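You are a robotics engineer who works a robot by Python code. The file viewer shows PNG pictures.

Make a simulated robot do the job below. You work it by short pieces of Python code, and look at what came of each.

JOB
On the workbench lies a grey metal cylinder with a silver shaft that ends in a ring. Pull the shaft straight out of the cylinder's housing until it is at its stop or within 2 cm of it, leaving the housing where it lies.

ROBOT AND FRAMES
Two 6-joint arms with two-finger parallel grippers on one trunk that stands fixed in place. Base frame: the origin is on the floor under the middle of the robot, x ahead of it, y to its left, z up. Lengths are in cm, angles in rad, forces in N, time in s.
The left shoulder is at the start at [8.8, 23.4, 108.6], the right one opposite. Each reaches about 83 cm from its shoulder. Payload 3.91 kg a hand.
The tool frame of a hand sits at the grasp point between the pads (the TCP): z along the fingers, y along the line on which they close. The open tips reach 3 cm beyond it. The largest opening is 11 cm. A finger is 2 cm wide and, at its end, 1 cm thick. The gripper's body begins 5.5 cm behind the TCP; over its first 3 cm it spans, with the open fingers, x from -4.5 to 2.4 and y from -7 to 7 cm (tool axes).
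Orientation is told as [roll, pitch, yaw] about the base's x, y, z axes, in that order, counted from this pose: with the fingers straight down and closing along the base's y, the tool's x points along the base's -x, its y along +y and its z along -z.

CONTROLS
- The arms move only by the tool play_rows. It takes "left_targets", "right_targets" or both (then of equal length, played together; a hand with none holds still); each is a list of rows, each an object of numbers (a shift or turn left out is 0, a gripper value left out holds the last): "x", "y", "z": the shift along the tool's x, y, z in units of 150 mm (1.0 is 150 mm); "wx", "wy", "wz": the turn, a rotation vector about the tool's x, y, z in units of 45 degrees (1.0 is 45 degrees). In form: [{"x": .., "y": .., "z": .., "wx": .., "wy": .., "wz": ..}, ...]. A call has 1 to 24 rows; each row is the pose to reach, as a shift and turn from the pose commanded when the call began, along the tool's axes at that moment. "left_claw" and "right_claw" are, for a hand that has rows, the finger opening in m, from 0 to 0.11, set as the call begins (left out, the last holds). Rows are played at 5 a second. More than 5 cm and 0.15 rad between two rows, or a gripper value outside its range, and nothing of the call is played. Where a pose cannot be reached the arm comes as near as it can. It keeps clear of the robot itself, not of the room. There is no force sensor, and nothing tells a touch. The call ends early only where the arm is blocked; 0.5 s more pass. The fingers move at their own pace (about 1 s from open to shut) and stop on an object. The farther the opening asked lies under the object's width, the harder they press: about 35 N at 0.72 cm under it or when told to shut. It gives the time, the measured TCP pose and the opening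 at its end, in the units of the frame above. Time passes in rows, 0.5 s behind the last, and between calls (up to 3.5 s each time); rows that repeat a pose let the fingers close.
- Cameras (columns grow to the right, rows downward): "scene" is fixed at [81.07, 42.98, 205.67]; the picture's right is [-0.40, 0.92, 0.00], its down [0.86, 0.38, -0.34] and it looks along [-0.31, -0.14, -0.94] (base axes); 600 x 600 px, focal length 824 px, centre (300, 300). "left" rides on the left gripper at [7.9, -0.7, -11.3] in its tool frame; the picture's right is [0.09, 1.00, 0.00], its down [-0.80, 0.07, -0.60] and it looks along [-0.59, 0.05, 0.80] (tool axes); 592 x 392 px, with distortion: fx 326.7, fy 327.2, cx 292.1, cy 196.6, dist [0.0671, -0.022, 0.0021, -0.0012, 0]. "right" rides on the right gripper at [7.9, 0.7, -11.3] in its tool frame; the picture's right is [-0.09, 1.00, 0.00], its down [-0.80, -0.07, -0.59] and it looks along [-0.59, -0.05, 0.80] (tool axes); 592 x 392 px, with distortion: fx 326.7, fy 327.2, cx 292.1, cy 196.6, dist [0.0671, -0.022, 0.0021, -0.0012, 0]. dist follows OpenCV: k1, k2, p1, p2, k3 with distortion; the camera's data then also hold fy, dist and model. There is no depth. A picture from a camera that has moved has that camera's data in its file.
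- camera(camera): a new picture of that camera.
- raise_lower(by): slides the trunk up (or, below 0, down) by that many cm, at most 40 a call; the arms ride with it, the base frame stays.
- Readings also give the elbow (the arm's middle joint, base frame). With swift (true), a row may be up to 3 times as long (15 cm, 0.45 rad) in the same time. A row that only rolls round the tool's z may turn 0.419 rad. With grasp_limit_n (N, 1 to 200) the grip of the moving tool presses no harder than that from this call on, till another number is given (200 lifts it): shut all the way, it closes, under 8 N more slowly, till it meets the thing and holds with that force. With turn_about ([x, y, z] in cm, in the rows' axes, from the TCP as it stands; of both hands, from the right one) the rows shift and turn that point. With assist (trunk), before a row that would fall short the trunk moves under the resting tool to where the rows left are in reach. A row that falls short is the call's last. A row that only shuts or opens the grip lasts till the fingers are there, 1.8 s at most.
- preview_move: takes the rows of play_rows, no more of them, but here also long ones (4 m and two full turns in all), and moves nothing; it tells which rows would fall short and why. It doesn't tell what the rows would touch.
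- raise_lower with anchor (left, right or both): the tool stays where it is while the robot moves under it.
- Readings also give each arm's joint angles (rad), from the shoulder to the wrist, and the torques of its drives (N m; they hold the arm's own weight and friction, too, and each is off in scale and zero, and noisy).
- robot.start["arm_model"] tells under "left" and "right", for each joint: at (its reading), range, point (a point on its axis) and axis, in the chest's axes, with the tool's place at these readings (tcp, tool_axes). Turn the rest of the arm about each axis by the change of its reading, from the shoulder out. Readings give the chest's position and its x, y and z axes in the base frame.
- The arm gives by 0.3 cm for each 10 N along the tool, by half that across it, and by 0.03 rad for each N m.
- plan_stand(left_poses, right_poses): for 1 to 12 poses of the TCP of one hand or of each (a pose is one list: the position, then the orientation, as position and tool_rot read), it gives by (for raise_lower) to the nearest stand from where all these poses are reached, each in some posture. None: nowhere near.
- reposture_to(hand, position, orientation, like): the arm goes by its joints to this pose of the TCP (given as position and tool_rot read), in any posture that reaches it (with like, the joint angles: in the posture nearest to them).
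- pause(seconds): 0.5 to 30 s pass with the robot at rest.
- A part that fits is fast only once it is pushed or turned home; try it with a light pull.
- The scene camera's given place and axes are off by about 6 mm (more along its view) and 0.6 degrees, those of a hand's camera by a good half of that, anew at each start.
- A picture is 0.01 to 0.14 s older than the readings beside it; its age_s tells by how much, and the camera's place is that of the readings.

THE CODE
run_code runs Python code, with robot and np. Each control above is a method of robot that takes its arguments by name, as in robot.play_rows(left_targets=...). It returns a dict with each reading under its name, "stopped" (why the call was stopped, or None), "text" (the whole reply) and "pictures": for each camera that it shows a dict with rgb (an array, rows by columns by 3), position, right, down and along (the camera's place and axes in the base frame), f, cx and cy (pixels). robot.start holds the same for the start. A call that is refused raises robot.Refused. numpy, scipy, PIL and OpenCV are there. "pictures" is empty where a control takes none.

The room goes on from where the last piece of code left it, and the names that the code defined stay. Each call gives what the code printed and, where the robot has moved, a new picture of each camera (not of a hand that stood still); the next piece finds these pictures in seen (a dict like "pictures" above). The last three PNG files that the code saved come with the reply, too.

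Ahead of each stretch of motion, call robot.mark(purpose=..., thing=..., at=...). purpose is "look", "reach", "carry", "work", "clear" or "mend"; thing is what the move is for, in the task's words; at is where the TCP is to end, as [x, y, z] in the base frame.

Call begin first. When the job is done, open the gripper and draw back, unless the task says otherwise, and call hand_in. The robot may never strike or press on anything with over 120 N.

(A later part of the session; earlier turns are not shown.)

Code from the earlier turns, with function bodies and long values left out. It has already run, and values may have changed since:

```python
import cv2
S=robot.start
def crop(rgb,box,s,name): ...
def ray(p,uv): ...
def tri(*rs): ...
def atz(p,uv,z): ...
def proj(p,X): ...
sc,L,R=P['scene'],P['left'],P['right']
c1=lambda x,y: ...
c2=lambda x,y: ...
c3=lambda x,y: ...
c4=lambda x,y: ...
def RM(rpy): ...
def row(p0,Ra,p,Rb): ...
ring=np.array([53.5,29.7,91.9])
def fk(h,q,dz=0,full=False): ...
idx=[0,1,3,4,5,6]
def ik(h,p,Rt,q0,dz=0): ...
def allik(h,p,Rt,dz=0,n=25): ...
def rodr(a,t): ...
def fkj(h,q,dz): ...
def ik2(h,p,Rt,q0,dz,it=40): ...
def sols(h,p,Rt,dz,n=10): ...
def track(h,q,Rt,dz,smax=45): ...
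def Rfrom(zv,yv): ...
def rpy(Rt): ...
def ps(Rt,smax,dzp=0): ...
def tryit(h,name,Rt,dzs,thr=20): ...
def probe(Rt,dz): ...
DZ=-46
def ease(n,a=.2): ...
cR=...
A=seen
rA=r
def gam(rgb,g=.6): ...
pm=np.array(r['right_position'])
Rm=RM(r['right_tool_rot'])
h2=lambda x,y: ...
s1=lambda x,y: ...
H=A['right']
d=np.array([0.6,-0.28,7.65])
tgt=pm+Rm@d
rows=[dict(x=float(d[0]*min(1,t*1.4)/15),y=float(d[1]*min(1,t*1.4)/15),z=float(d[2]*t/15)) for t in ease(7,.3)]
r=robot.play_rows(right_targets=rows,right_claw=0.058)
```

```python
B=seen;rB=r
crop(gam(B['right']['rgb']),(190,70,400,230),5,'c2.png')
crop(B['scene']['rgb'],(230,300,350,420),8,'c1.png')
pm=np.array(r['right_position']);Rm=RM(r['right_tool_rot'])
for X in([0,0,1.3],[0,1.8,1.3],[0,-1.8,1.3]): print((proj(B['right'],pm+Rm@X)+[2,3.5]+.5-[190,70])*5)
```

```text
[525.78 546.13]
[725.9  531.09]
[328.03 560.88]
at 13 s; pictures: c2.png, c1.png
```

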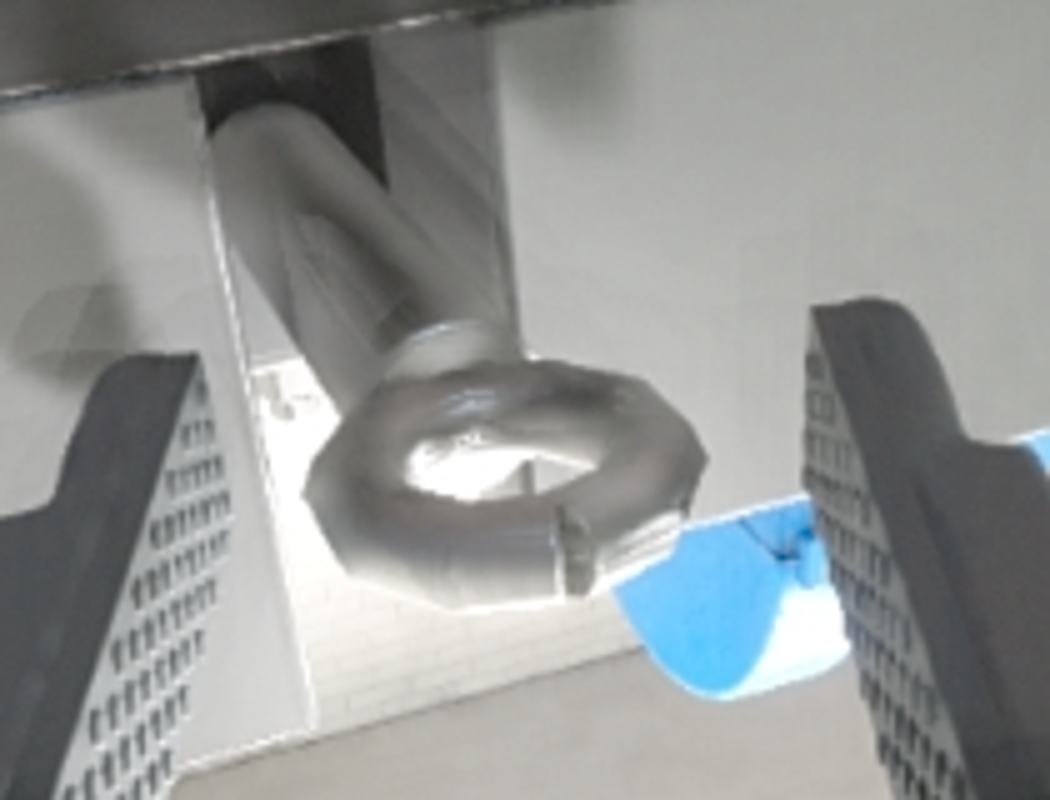

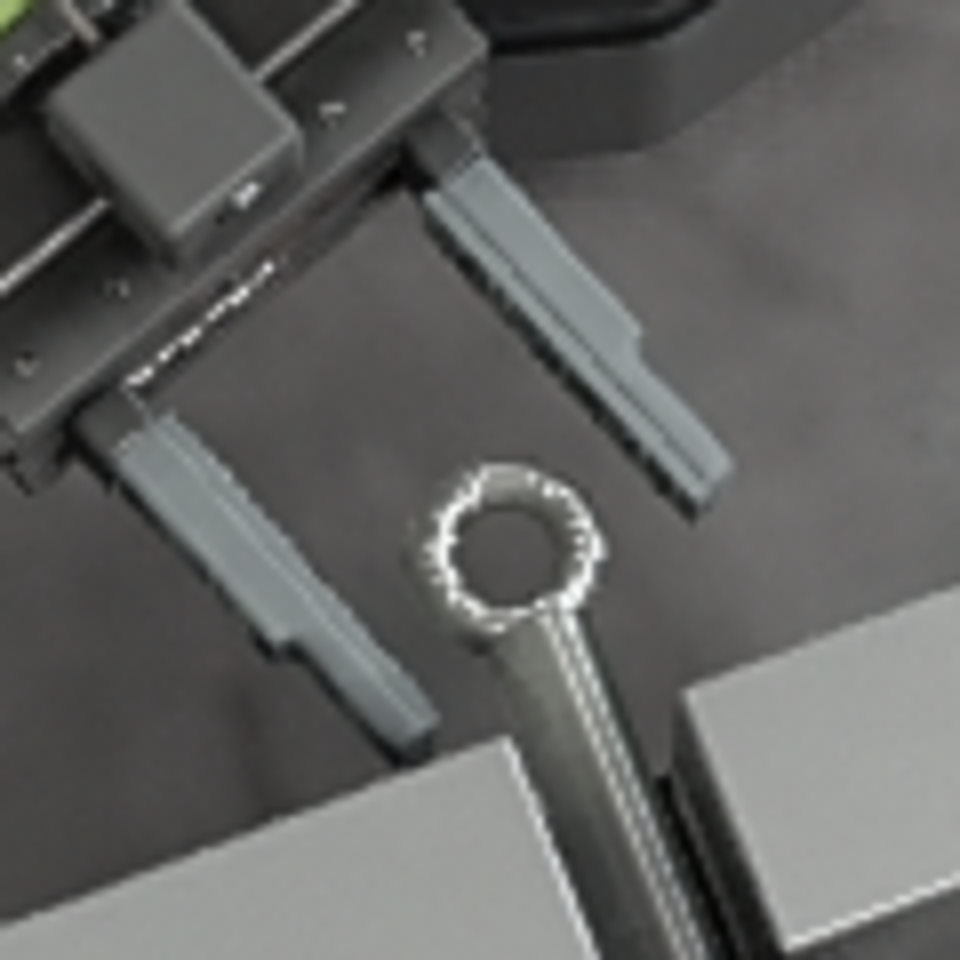

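```python
h3=lambda x,y:np.array((190+x/5-.5,70+y/5-.5))
s2=lambda x,y:np.array((230+x/8-.5,300+y/8-.5))
tipmid=proj(sc,pm+Rm@[0,0,3]);so=s2(565,615)-tipmid;print(so)
for ho in((2,3.5),(0,0)):
    X,e=tri(ray(B['right'],h3(506,477)-ho),ray(sc,s2(508,553)-so));print(X,e,Rm.T@(X-pm))
    X,e=tri(ray(B['right'],h3(506,477)-ho),ray(H,h2(477,378)-ho));print(X,e,Rm.T@(X-pm))
```

```text
[ 0.03 -3.9 ]
[53.79 29.83 90.7 ] [0.1, 0.1] [ 0.66 -0.01  1.38]
[54.32 30.62 91.19] [0.01, 0.01] [ 0.14 -0.16  2.31]
[53.78 29.87 90.89] [0.05, 0.05] [0.47 0.   1.41]
[54.31 30.81 91.48] [0.03, 0.03] [-0.15 -0.08  2.47]
at 13 s; pictures: none, as the robot has not moved
```

```python
d=np.array([0.52,-0.05,0.05])
robot.mark(purpose='reach',thing='ring of the shaft',at=[float(x) for x in pm+Rm@d])
r=robot.play_rows(right_targets=[dict(x=d[0]/15,y=d[1]/15,z=d[2]/15)],right_claw=0.045)
r0=r;print(r['right_position'],r['right_joint torques'])
r=robot.play_rows(right_targets=[dict(x=0.)],right_claw=0.0);print(r['text'])
```

```text
[53.34, 28.73, 90.73] [11.43, 5.28, -0.11, 2.52, -0.05, 1.04, -0.23]
time: 15.4
left_position: [27.78, 37.91, 75.36]
left_tool_rot: [-0.002, 0.001, 0.0]
left_gripper_width: 11.02
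left_joint angles: [0.517, 2.412, 0.0, 1.951, -0.609, 1.766, -2.758]
left_joint torques: [1.89, 7.33, 1.45, -5.99, 0.04, 0.1, 0.0]
left_elbow: [1.02, 47.13, 87.2]
right_position: [53.38, 28.79, 90.71]
right_tool_rot: [0.067, -1.533, 1.071]
right_gripper_width: 3.73
right_joint angles: [1.763, -0.319, 0.0, 1.133, 0.602, -1.091, 0.038]
right_joint torques: [11.37, 6.04, 0.15, 3.53, 0.02, 0.88, -0.12]
right_elbow: [38.14, -2.83, 67.01]
right joints allow a turn about the tool's z of: [2.967, -2.967]
trunk travel left (down, up): [-11.9, 82.1]
chest position: [0.2, 0.22, 62.41]
chest axes: [[1.0, 0.0001, -0.0032], [-0.0001, 1.0, -0.0029], [0.0032, 0.0029, 1.0]]
at 15 s; pictures: scene, right
```

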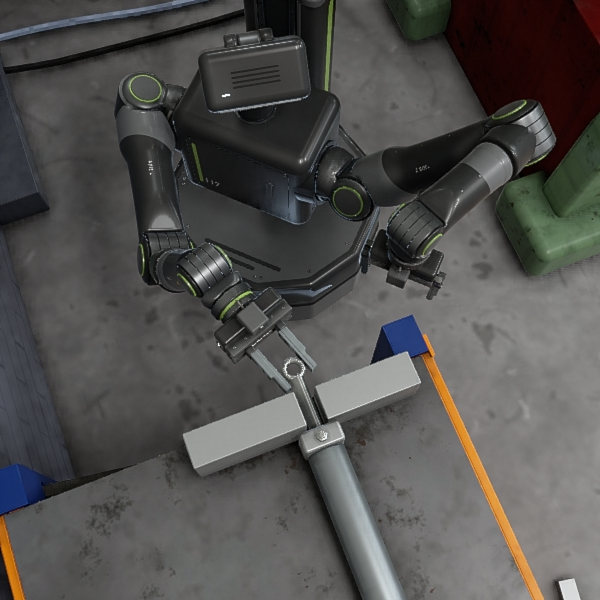

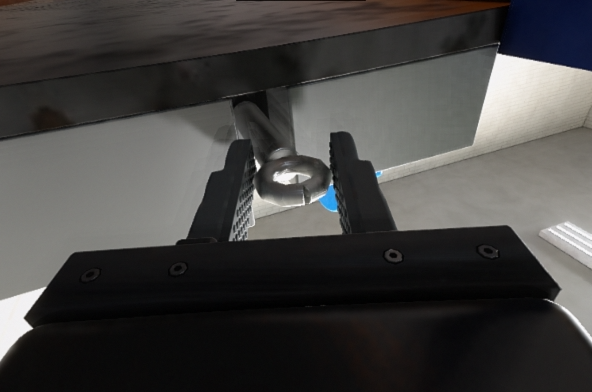

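```python
C=seen;rC=r
ang=np.radians(44.8);ax=-np.array([np.cos(ang),np.sin(ang),0]);lat=np.array([-np.sin(ang),np.cos(ang),0])
g0=np.array(r['right_position']);scmd=0.
def wrench(r):
    q=np.array(r['right_joint angles']);J=fkj('right',q,DZ)[2].copy();J[:3]/=100
    return np.linalg.solve(J.T,np.array(r['right_joint torques'])[idx])
def log(r):
    p=np.array(r['right_position'])-g0;w=wrench(r)
    print(f"cmd {scmd:.1f} s {p@ax:.2f} lat {p@lat:.2f} z {p[2]:.2f} w {r['right_gripper_width']} Fax {w[:3]@ax:.1f} Flat {w[:3]@lat:.1f} Fz {w[2]:.1f}",r['right_joint torques'],r['stopped'])
    return p@ax,w[:3]@ax
def pull(d,n):
    global scmd
    v=cR.T@ax*d/15
    r=robot.play_rows(right_targets=[dict(x=float(v[0]*t),y=float(v[1]*t),z=float(v[2]*t)) for t in ease(n,.25)])
    scmd+=d;return r
log(r0);log(r)
robot.mark(purpose='work',thing='shaft',at=[float(x) for x in g0+ax*4])
r=pull(4,6);log(r)
```

```text
cmd 0.0 s 0.07 lat -0.01 z 0.02 w 4.53 Fax -13.0 Flat -1.1 Fz 37.8 [11.43, 5.28, -0.11, 2.52, -0.05, 1.04, -0.23] None
cmd 0.0 s 0.00 lat 0.00 z 0.00 w 3.73 Fax -6.8 Flat -2.4 Fz 35.8 [11.37, 6.04, 0.15, 3.53, 0.02, 0.88, -0.12] None
cmd 4.0 s 3.95 lat -0.03 z -0.07 w 3.73 Fax 4.1 Flat -1.2 Fz 29.4 [10.41, 3.59, -0.43, 3.85, 0.7, -0.11, -0.2] None
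at 17 s; pictures: scene, right
```

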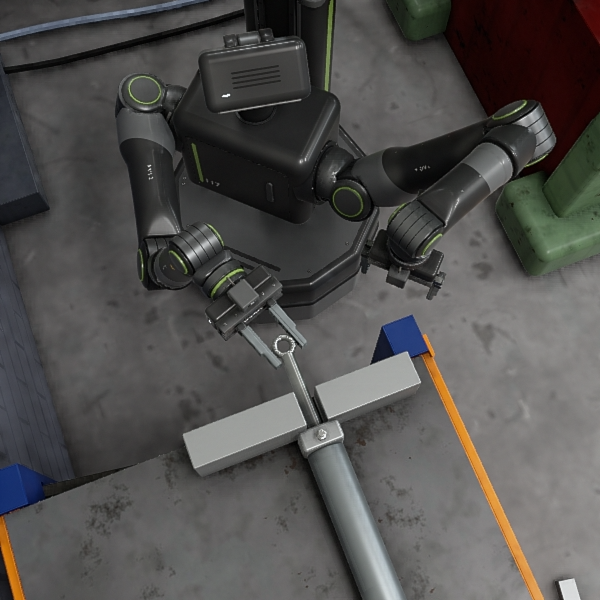

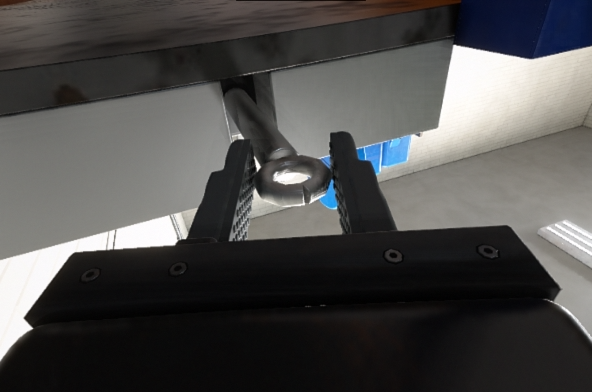

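```python
D=seen
def match(ref,img,box,m=12):
    x0,y0,x1,y1=box;g=lambda a:cv2.resize(cv2.cvtColor(a,cv2.COLOR_RGB2GRAY),None,fx=4,fy=4,interpolation=cv2.INTER_CUBIC)
    res=cv2.matchTemplate(g(img[y0-m:y1+m,x0-m:x1+m]),g(ref[y0:y1,x0:x1]),cv2.TM_CCOEFF_NORMED)
    _,v,_,l=cv2.minMaxLoc(res);return np.array(l)/4-m,round(v,2)
def pics():
    return robot.camera(camera='scene')['pictures']['scene'],robot.camera(camera='right')['pictures']['right']
def check():
    s_,h_=pics()
    a=match(sc['rgb'],s_['rgb'],(303,424,345,452));b=match(sc['rgb'],s_['rgb'],(345,555,410,585))
    c=match(D['right']['rgb'],h_['rgb'],(262,162,326,202),20)
    print('    head',a,'tail',b,'ring',c);return a[0],b[0],c[0]
check()
Fprev=4.1;hist=[]
robot.mark(purpose='work',thing='shaft',at=[float(x) for x in g0+ax*20])
while scmd<19.9:
    r=pull(2,2);s,F=log(r);a,b,c=check();hist.append((scmd,s,F))
    if r['stopped'] or F>Fprev+13 or scmd-s>.5 or np.abs(a).max()>4 or np.abs(b).max()>5 or np.abs(c).max()>6: break
    Fprev=.5*Fprev+.5*F
```

```text
head (array([-0.75, -1.25]), 0.95) tail (array([0.  , 0.25]), 1.0) ring (array([0., 0.]), 1.0)
cmd 6.0 s 5.73 lat -0.01 z 0.00 w 3.73 Fax 4.4 Flat -1.1 Fz 32.2 [11.17, 3.48, -0.14, 3.92, 0.78, 0.22, -0.19] None
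    head (array([-0.75, -1.25]), 0.95) tail (array([0.  , 0.25]), 1.0) ring (array([0., 0.]), 1.0)
cmd 8.0 s 7.61 lat -0.08 z -0.05 w 3.73 Fax 8.6 Flat -0.2 Fz 26.6 [9.86, 2.21, -0.41, 3.92, 1.08, -0.14, -0.08] None
    head (array([-0.75, -1.25]), 0.95) tail (array([0.  , 0.25]), 1.0) ring (array([0., 0.]), 0.99)
cmd 10.0 s 9.72 lat -0.07 z -0.04 w 3.73 Fax 7.9 Flat -0.4 Fz 30.4 [10.4, 2.62, -0.11, 3.33, 0.81, -0.15, -0.15] None
    head (array([-0.75, -1.25]), 0.95) tail (array([0.  , 0.25]), 1.0) ring (array([0., 0.]), 0.99)
cmd 12.0 s 11.80 lat -0.06 z -0.10 w 3.73 Fax 11.1 Flat -1.5 Fz 35.3 [12.03, 3.33, -0.07, 4.53, 0.85, 0.95, -0.13] None
    head (array([-0.75, -1.25]), 0.95) tail (array([0.  , 0.25]), 1.0) ring (array([0., 0.]), 0.99)
cmd 14.0 s 13.26 lat -0.14 z -0.04 w 3.74 Fax 17.5 Flat -3.2 Fz 35.2 [12.24, 3.69, -0.38, 5.42, 1.22, 0.66, -0.09] None
    head (array([-0.75, -1.25]), 0.95) tail (array([0.  , 0.25]), 1.0) ring (array([ 0.  , -0.25]), 0.98)
at 21 s; pictures: scene, right
```

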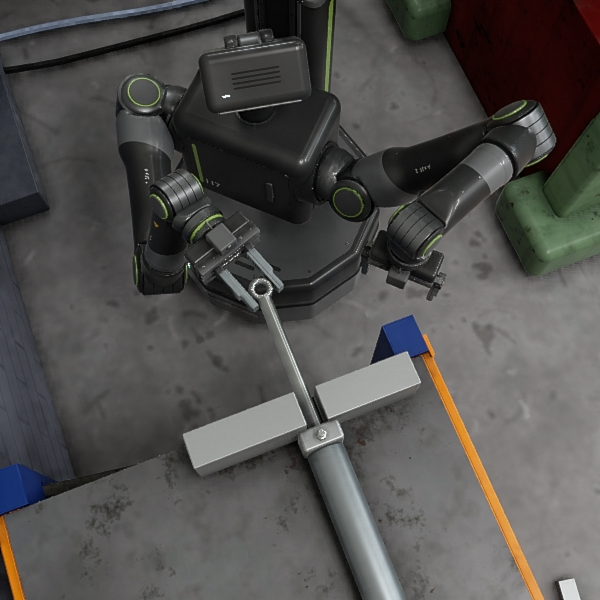

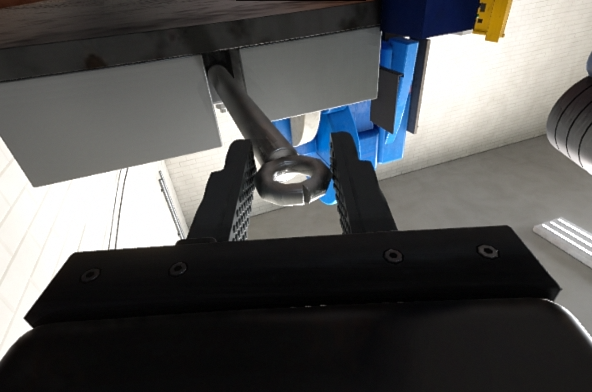

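```python
E=seen
robot.mark(purpose='work',thing='shaft',at=[float(x) for x in g0+ax*14.8])
r=pull(.8,2);log(r);check()
s_,h_=pics();print('ring in scene moved',match(E['scene']['rgb'],s_['rgb'],(250,277,275,302)))
```

```text
cmd 14.8 s 14.07 lat -0.22 z -0.09 w 3.78 Fax 20.7 Flat -1.6 Fz 35.4 [13.6, 2.76, -0.26, 6.75, 1.78, 1.3, -0.24] None
    head (array([-1., -2.]), 0.97) tail (array([-0.75, -0.5 ]), 1.0) ring (array([ 0.  , -5.75]), 0.92)
ring in scene moved (array([ 0.25, -1.  ]), 0.92)
at 22 s; pictures: scene, right
```

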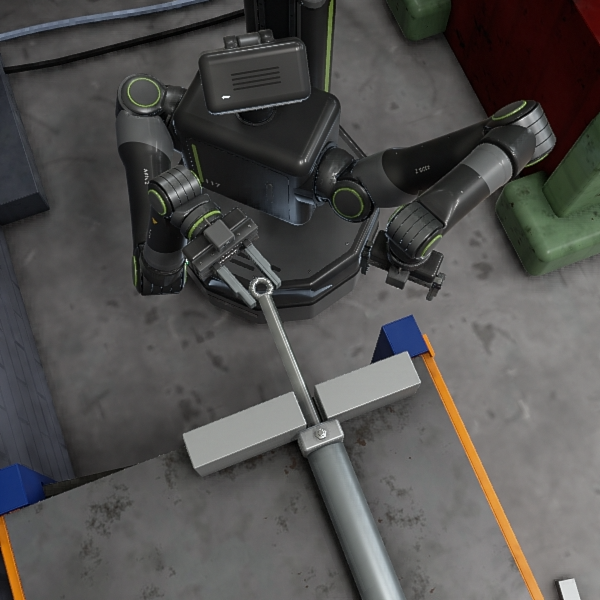

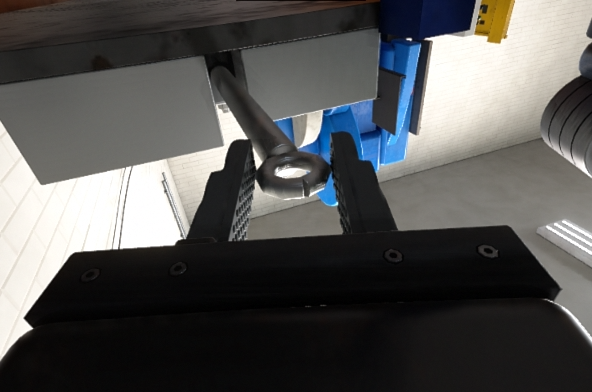

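```python
Fp=seen;rF=r
def greg(q):
    P_,R_,J,ps=fkj('right',np.array(q,float),0);a=J[3:].T
    sh,el,wr=ps[1],ps[2],ps[4]
    items=[((sh+el)/2,2),((el+wr)/2,4),(wr,5),(P_-R_[:,2]*9,6)]
    return np.array([[np.cross(a[j],pt-ps[j])[2]/100*9.81 if j<n else 0 for pt,n in items] for j in range(6)])
free=[(S['right_joint angles'],S['right_joint torques']),([1.689,-0.253,0,1.454,0.616,-1.332,0.15],[11.19,5.11,-0.24,1.64,-0.13,0.97,-0.11]),([1.688,-0.253,0,1.45,0.618,-1.33,0.147],[10.95,4.1,-0.31,1.91,-0.16,0.99,-0.17])]+[(x['right_joint angles'],x['right_joint torques']) for x in(rA,rB,r0,rC)]
from scipy.optimize import nnls
Am=np.vstack([greg(q) for q,t in free]);bm=np.concatenate([np.array(t)[idx] for q,t in free])
m,_=nnls(Am,bm);res_=(bm-Am@m).reshape(-1,6);off=res_.mean(0);print(m,off,res_.std(0))
data=[(3.95,[10.41,3.59,-0.43,3.85,0.7,-0.11,-0.2]),(5.73,[11.17,3.48,-0.14,3.92,0.78,0.22,-0.19]),(7.61,[9.86,2.21,-0.41,3.92,1.08,-0.14,-0.08]),(9.72,[10.4,2.62,-0.11,3.33,0.81,-0.15,-0.15]),(11.8,[12.03,3.33,-0.07,4.53,0.85,0.95,-0.13]),(13.26,[12.24,3.69,-0.38,5.42,1.22,0.66,-0.09]),(14.07,[13.6,2.76,-0.26,6.75,1.78,1.3,-0.24])]
q=np.array(rC['right_joint angles']);W=1/np.array([.5,.5,.4,.12,.15,.1])
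for s,t in data:
    q,ok=ik2('right',g0+ax*s,cR,q,DZ);J=fkj('right',q,DZ)[2][:3]/100
    dt=np.array(t)[idx]-greg(q)@m-off
    F=np.linalg.lstsq(J.T*W[:,None],dt*W,rcond=None)[0];print(s,'Fax %.1f Flat %.1f Fz %.1f'%(F@ax,F@lat,F[2]),dt)
crop(Fp['scene']['rgb'],(220,250,400,470),5,'c1.png')
im=np.hstack([gam(x['right']['rgb'])[110:230,220:370] for x in(D,E,Fp)]);crop(im,(0,0,450,120),4,'c2.png')
print(atz(sc,(262,288),91),atz(sc,(293,369),91))
```

```text
[1.46 1.64 0.   1.02] [-0.31  0.89 -0.08 -0.07  0.   -0.15] [0.34 0.36 0.29 0.05 0.09 0.04]
3.95 Fax 10.3 Flat 0.5 Fz -6.0 [-0.3  -1.16  1.46  0.82 -1.11 -0.05]
5.73 Fax 9.9 Flat 1.0 Fz -4.3 [ 0.66 -1.01  1.83  0.93 -0.78 -0.04]
7.61 Fax 11.3 Flat 1.8 Fz -7.0 [-0.43 -2.04  2.15  1.26 -1.13  0.07]
9.72 Fax 10.4 Flat 1.0 Fz -6.3 [ 0.35 -1.42  1.93  1.02 -1.14 -0.  ]
11.8 Fax 12.3 Flat 1.2 Fz -1.2 [ 2.21 -0.55  3.49  1.09 -0.03  0.02]
13.26 Fax 17.9 Flat 0.5 Fz -3.0 [ 2.59 -0.1   4.64  1.49 -0.32  0.06]
14.07 Fax 20.6 Flat 3.1 Fz -1.0 [ 4.03 -0.99  6.12  2.06  0.33 -0.09]
[43.77 20.44 91.  ] [53.28 29.69 91.  ]
at 22 s; pictures: c1.png, c2.png
```

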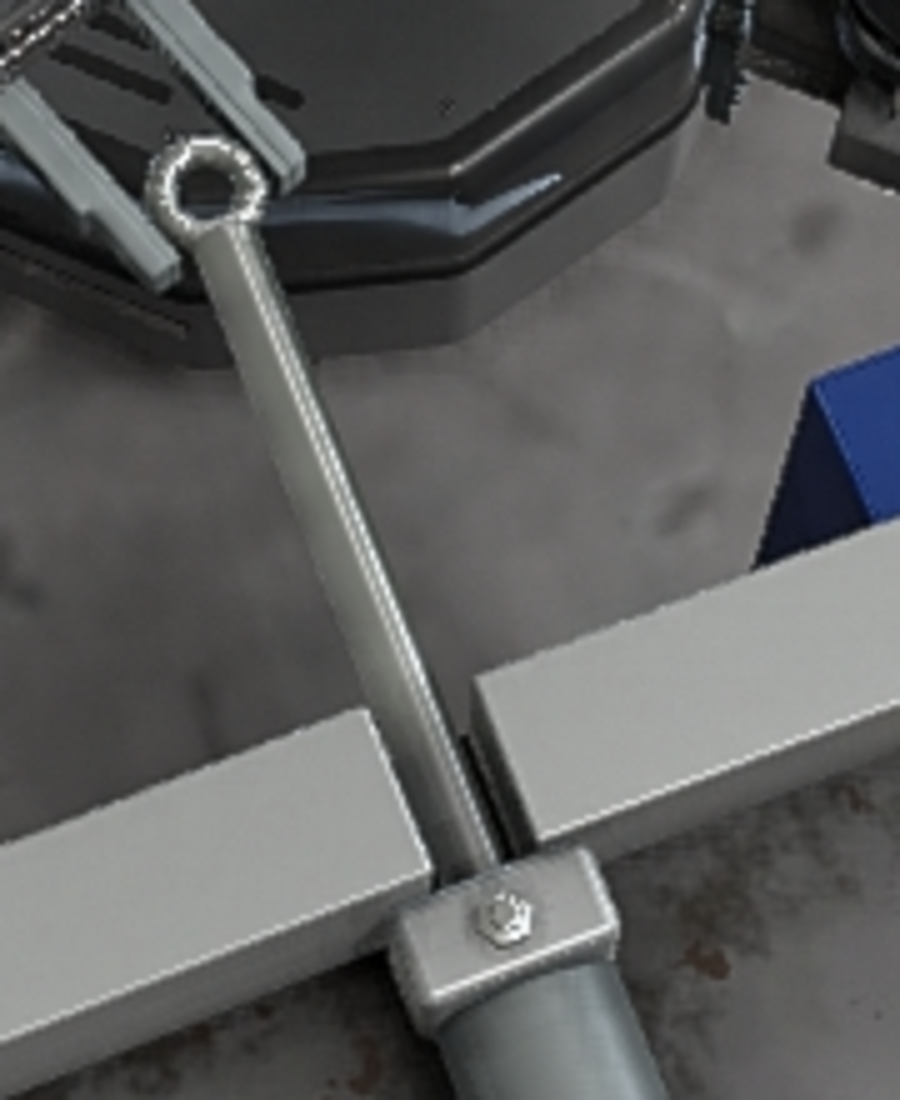

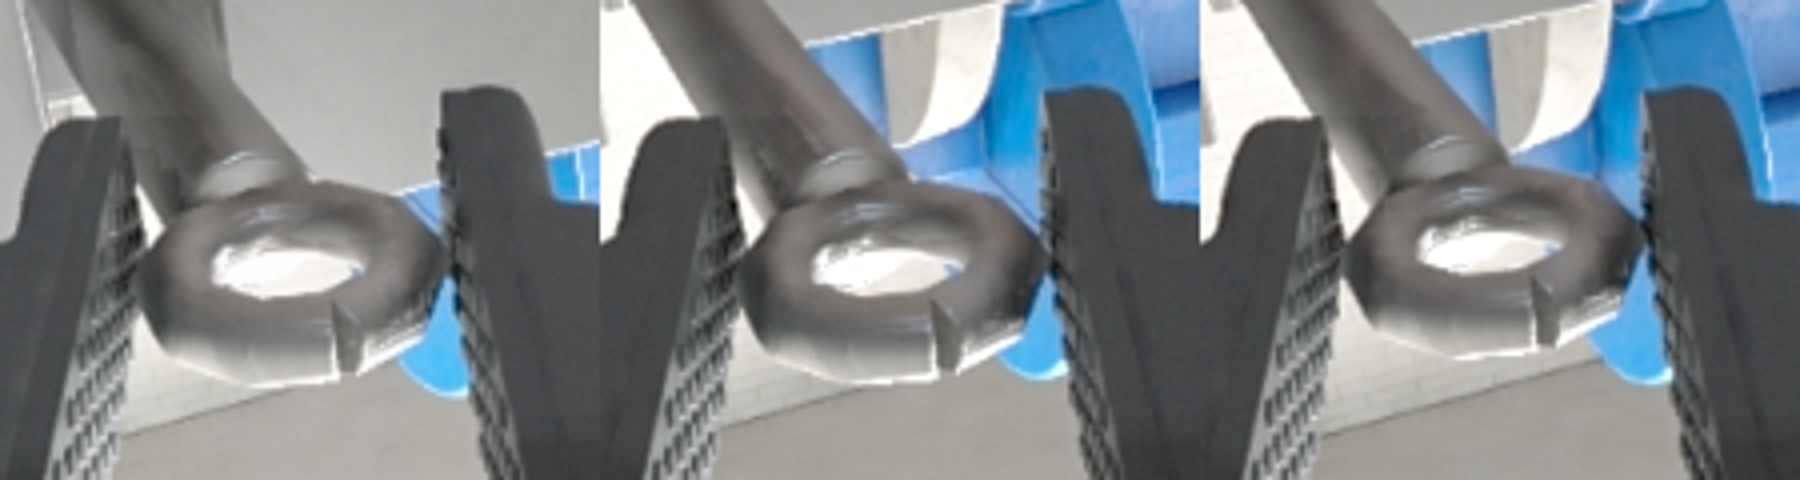

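```python
pm=np.array(r['right_position'])
rows=[dict(z=0.),dict(z=0.),dict(z=0.)]+[dict(z=float(-10*t/15)) for t in ease(7,.3)]
t=robot.preview_move(right_targets=rows)['text'];print(t)
if 'every row' in t:
    robot.mark(purpose='clear',thing='ring of the shaft',at=[float(x) for x in g0+ax*scmd-cR[:,2]*10])
    r=robot.play_rows(right_targets=rows,right_claw=0.08);print(r['text'])
```

```text
every row is in reach
time: 24.9
left_position: [27.72, 37.83, 75.33]
left_tool_rot: [-0.002, 0.001, 0.0]
left_gripper_width: 11.02
left_joint angles: [0.518, 2.409, 0.0, 1.951, -0.611, 1.768, -2.756]
left_joint torques: [1.99, 6.43, 1.07, -5.76, 0.02, 0.16, 0.02]
left_elbow: [0.97, 47.19, 87.24]
right_position: [38.53, 9.17, 91.01]
right_tool_rot: [-0.053, -1.538, 1.183]
right_gripper_width: 8.01
right_joint angles: [1.641, -0.072, 0.0, 2.039, 0.787, -1.738, 0.497]
right_joint torques: [10.34, 3.29, 0.17, -2.18, -0.35, 0.94, -0.09]
right_elbow: [42.77, -11.17, 65.75]
right joints allow a turn about the tool's z of: [2.443, -3.491]
trunk travel left (down, up): [-11.9, 82.1]
chest position: [0.16, 0.11, 62.27]
chest axes: [[1.0, 0.0, -0.0028], [0.0, 1.0, -0.0018], [0.0028, 0.0018, 1.0]]
at 25 s; pictures: scene, right
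```

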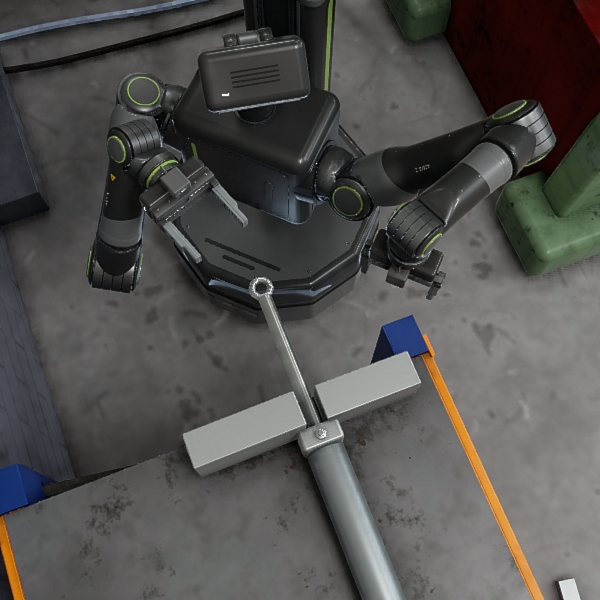

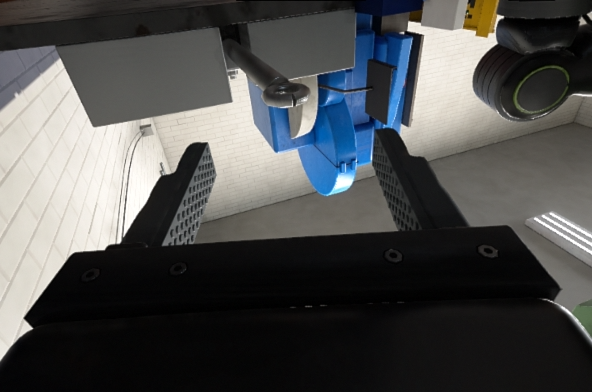

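```python
s_,h_=pics()
print('ring since release',match(Fp['scene']['rgb'],s_['rgb'],(252,278,272,300)))
hd=match(sc['rgb'],s_['rgb'],(303,424,345,452));print('head',hd,'tail',match(sc['rgb'],s_['rgb'],(345,555,410,585)))
print('blocks',match(sc['rgb'],s_['rgb'],(175,425,225,485)),match(sc['rgb'],s_['rgb'],(385,358,428,398)))
crop(s_['rgb'],(230,260,390,470),5,'c1.png')
a=atz(sc,(292.5,369),91);b=atz(sc,(261.3,286.7),91);hm=np.linalg.norm(atz(sc,(322,435),94)-atz(sc,np.array((322,435))+hd[0],94))
print('ring travel',np.linalg.norm(a-b),'housing',hm)
```

```text
ring since release (array([0., 0.]), 0.95)
head (array([-1., -2.]), 0.97) tail (array([-0.75, -0.5 ]), 1.0)
blocks (array([ 0.  , -0.25]), 1.0) (array([ 0.  , -0.25]), 0.99)
ring travel 13.470706896498832 housing 0.30414100773734115
at 25 s; pictures: c1.png
```

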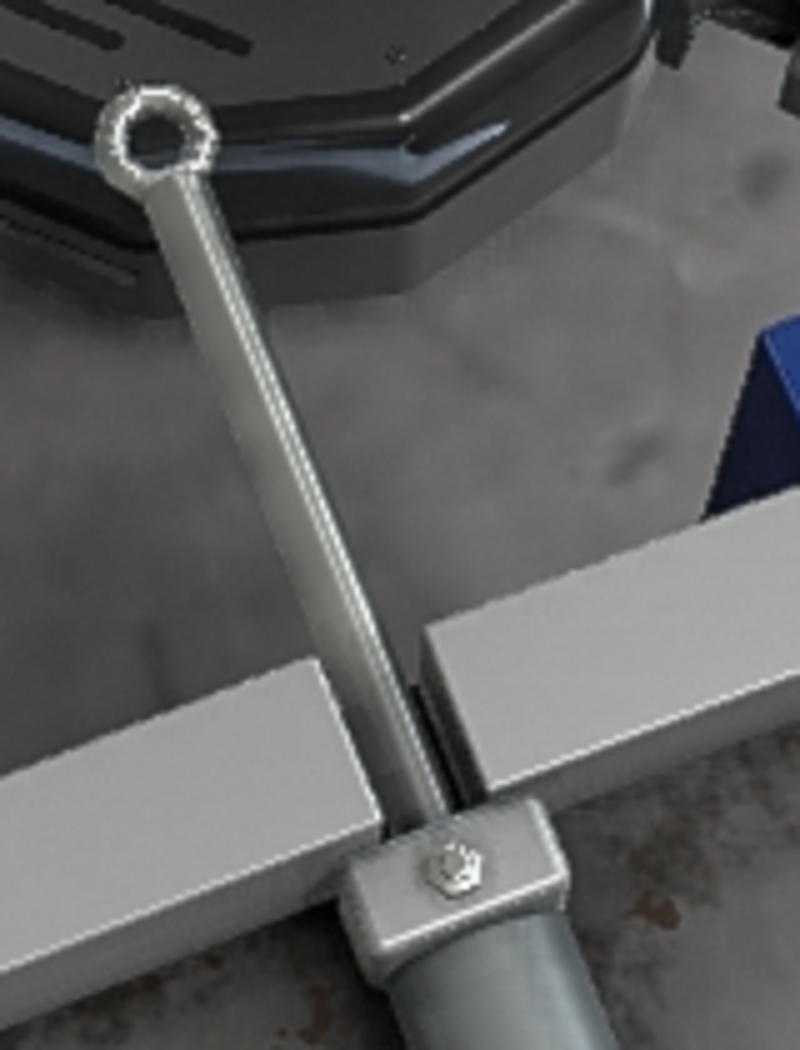

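Request:
hand_in()

```text
Handed in.
```

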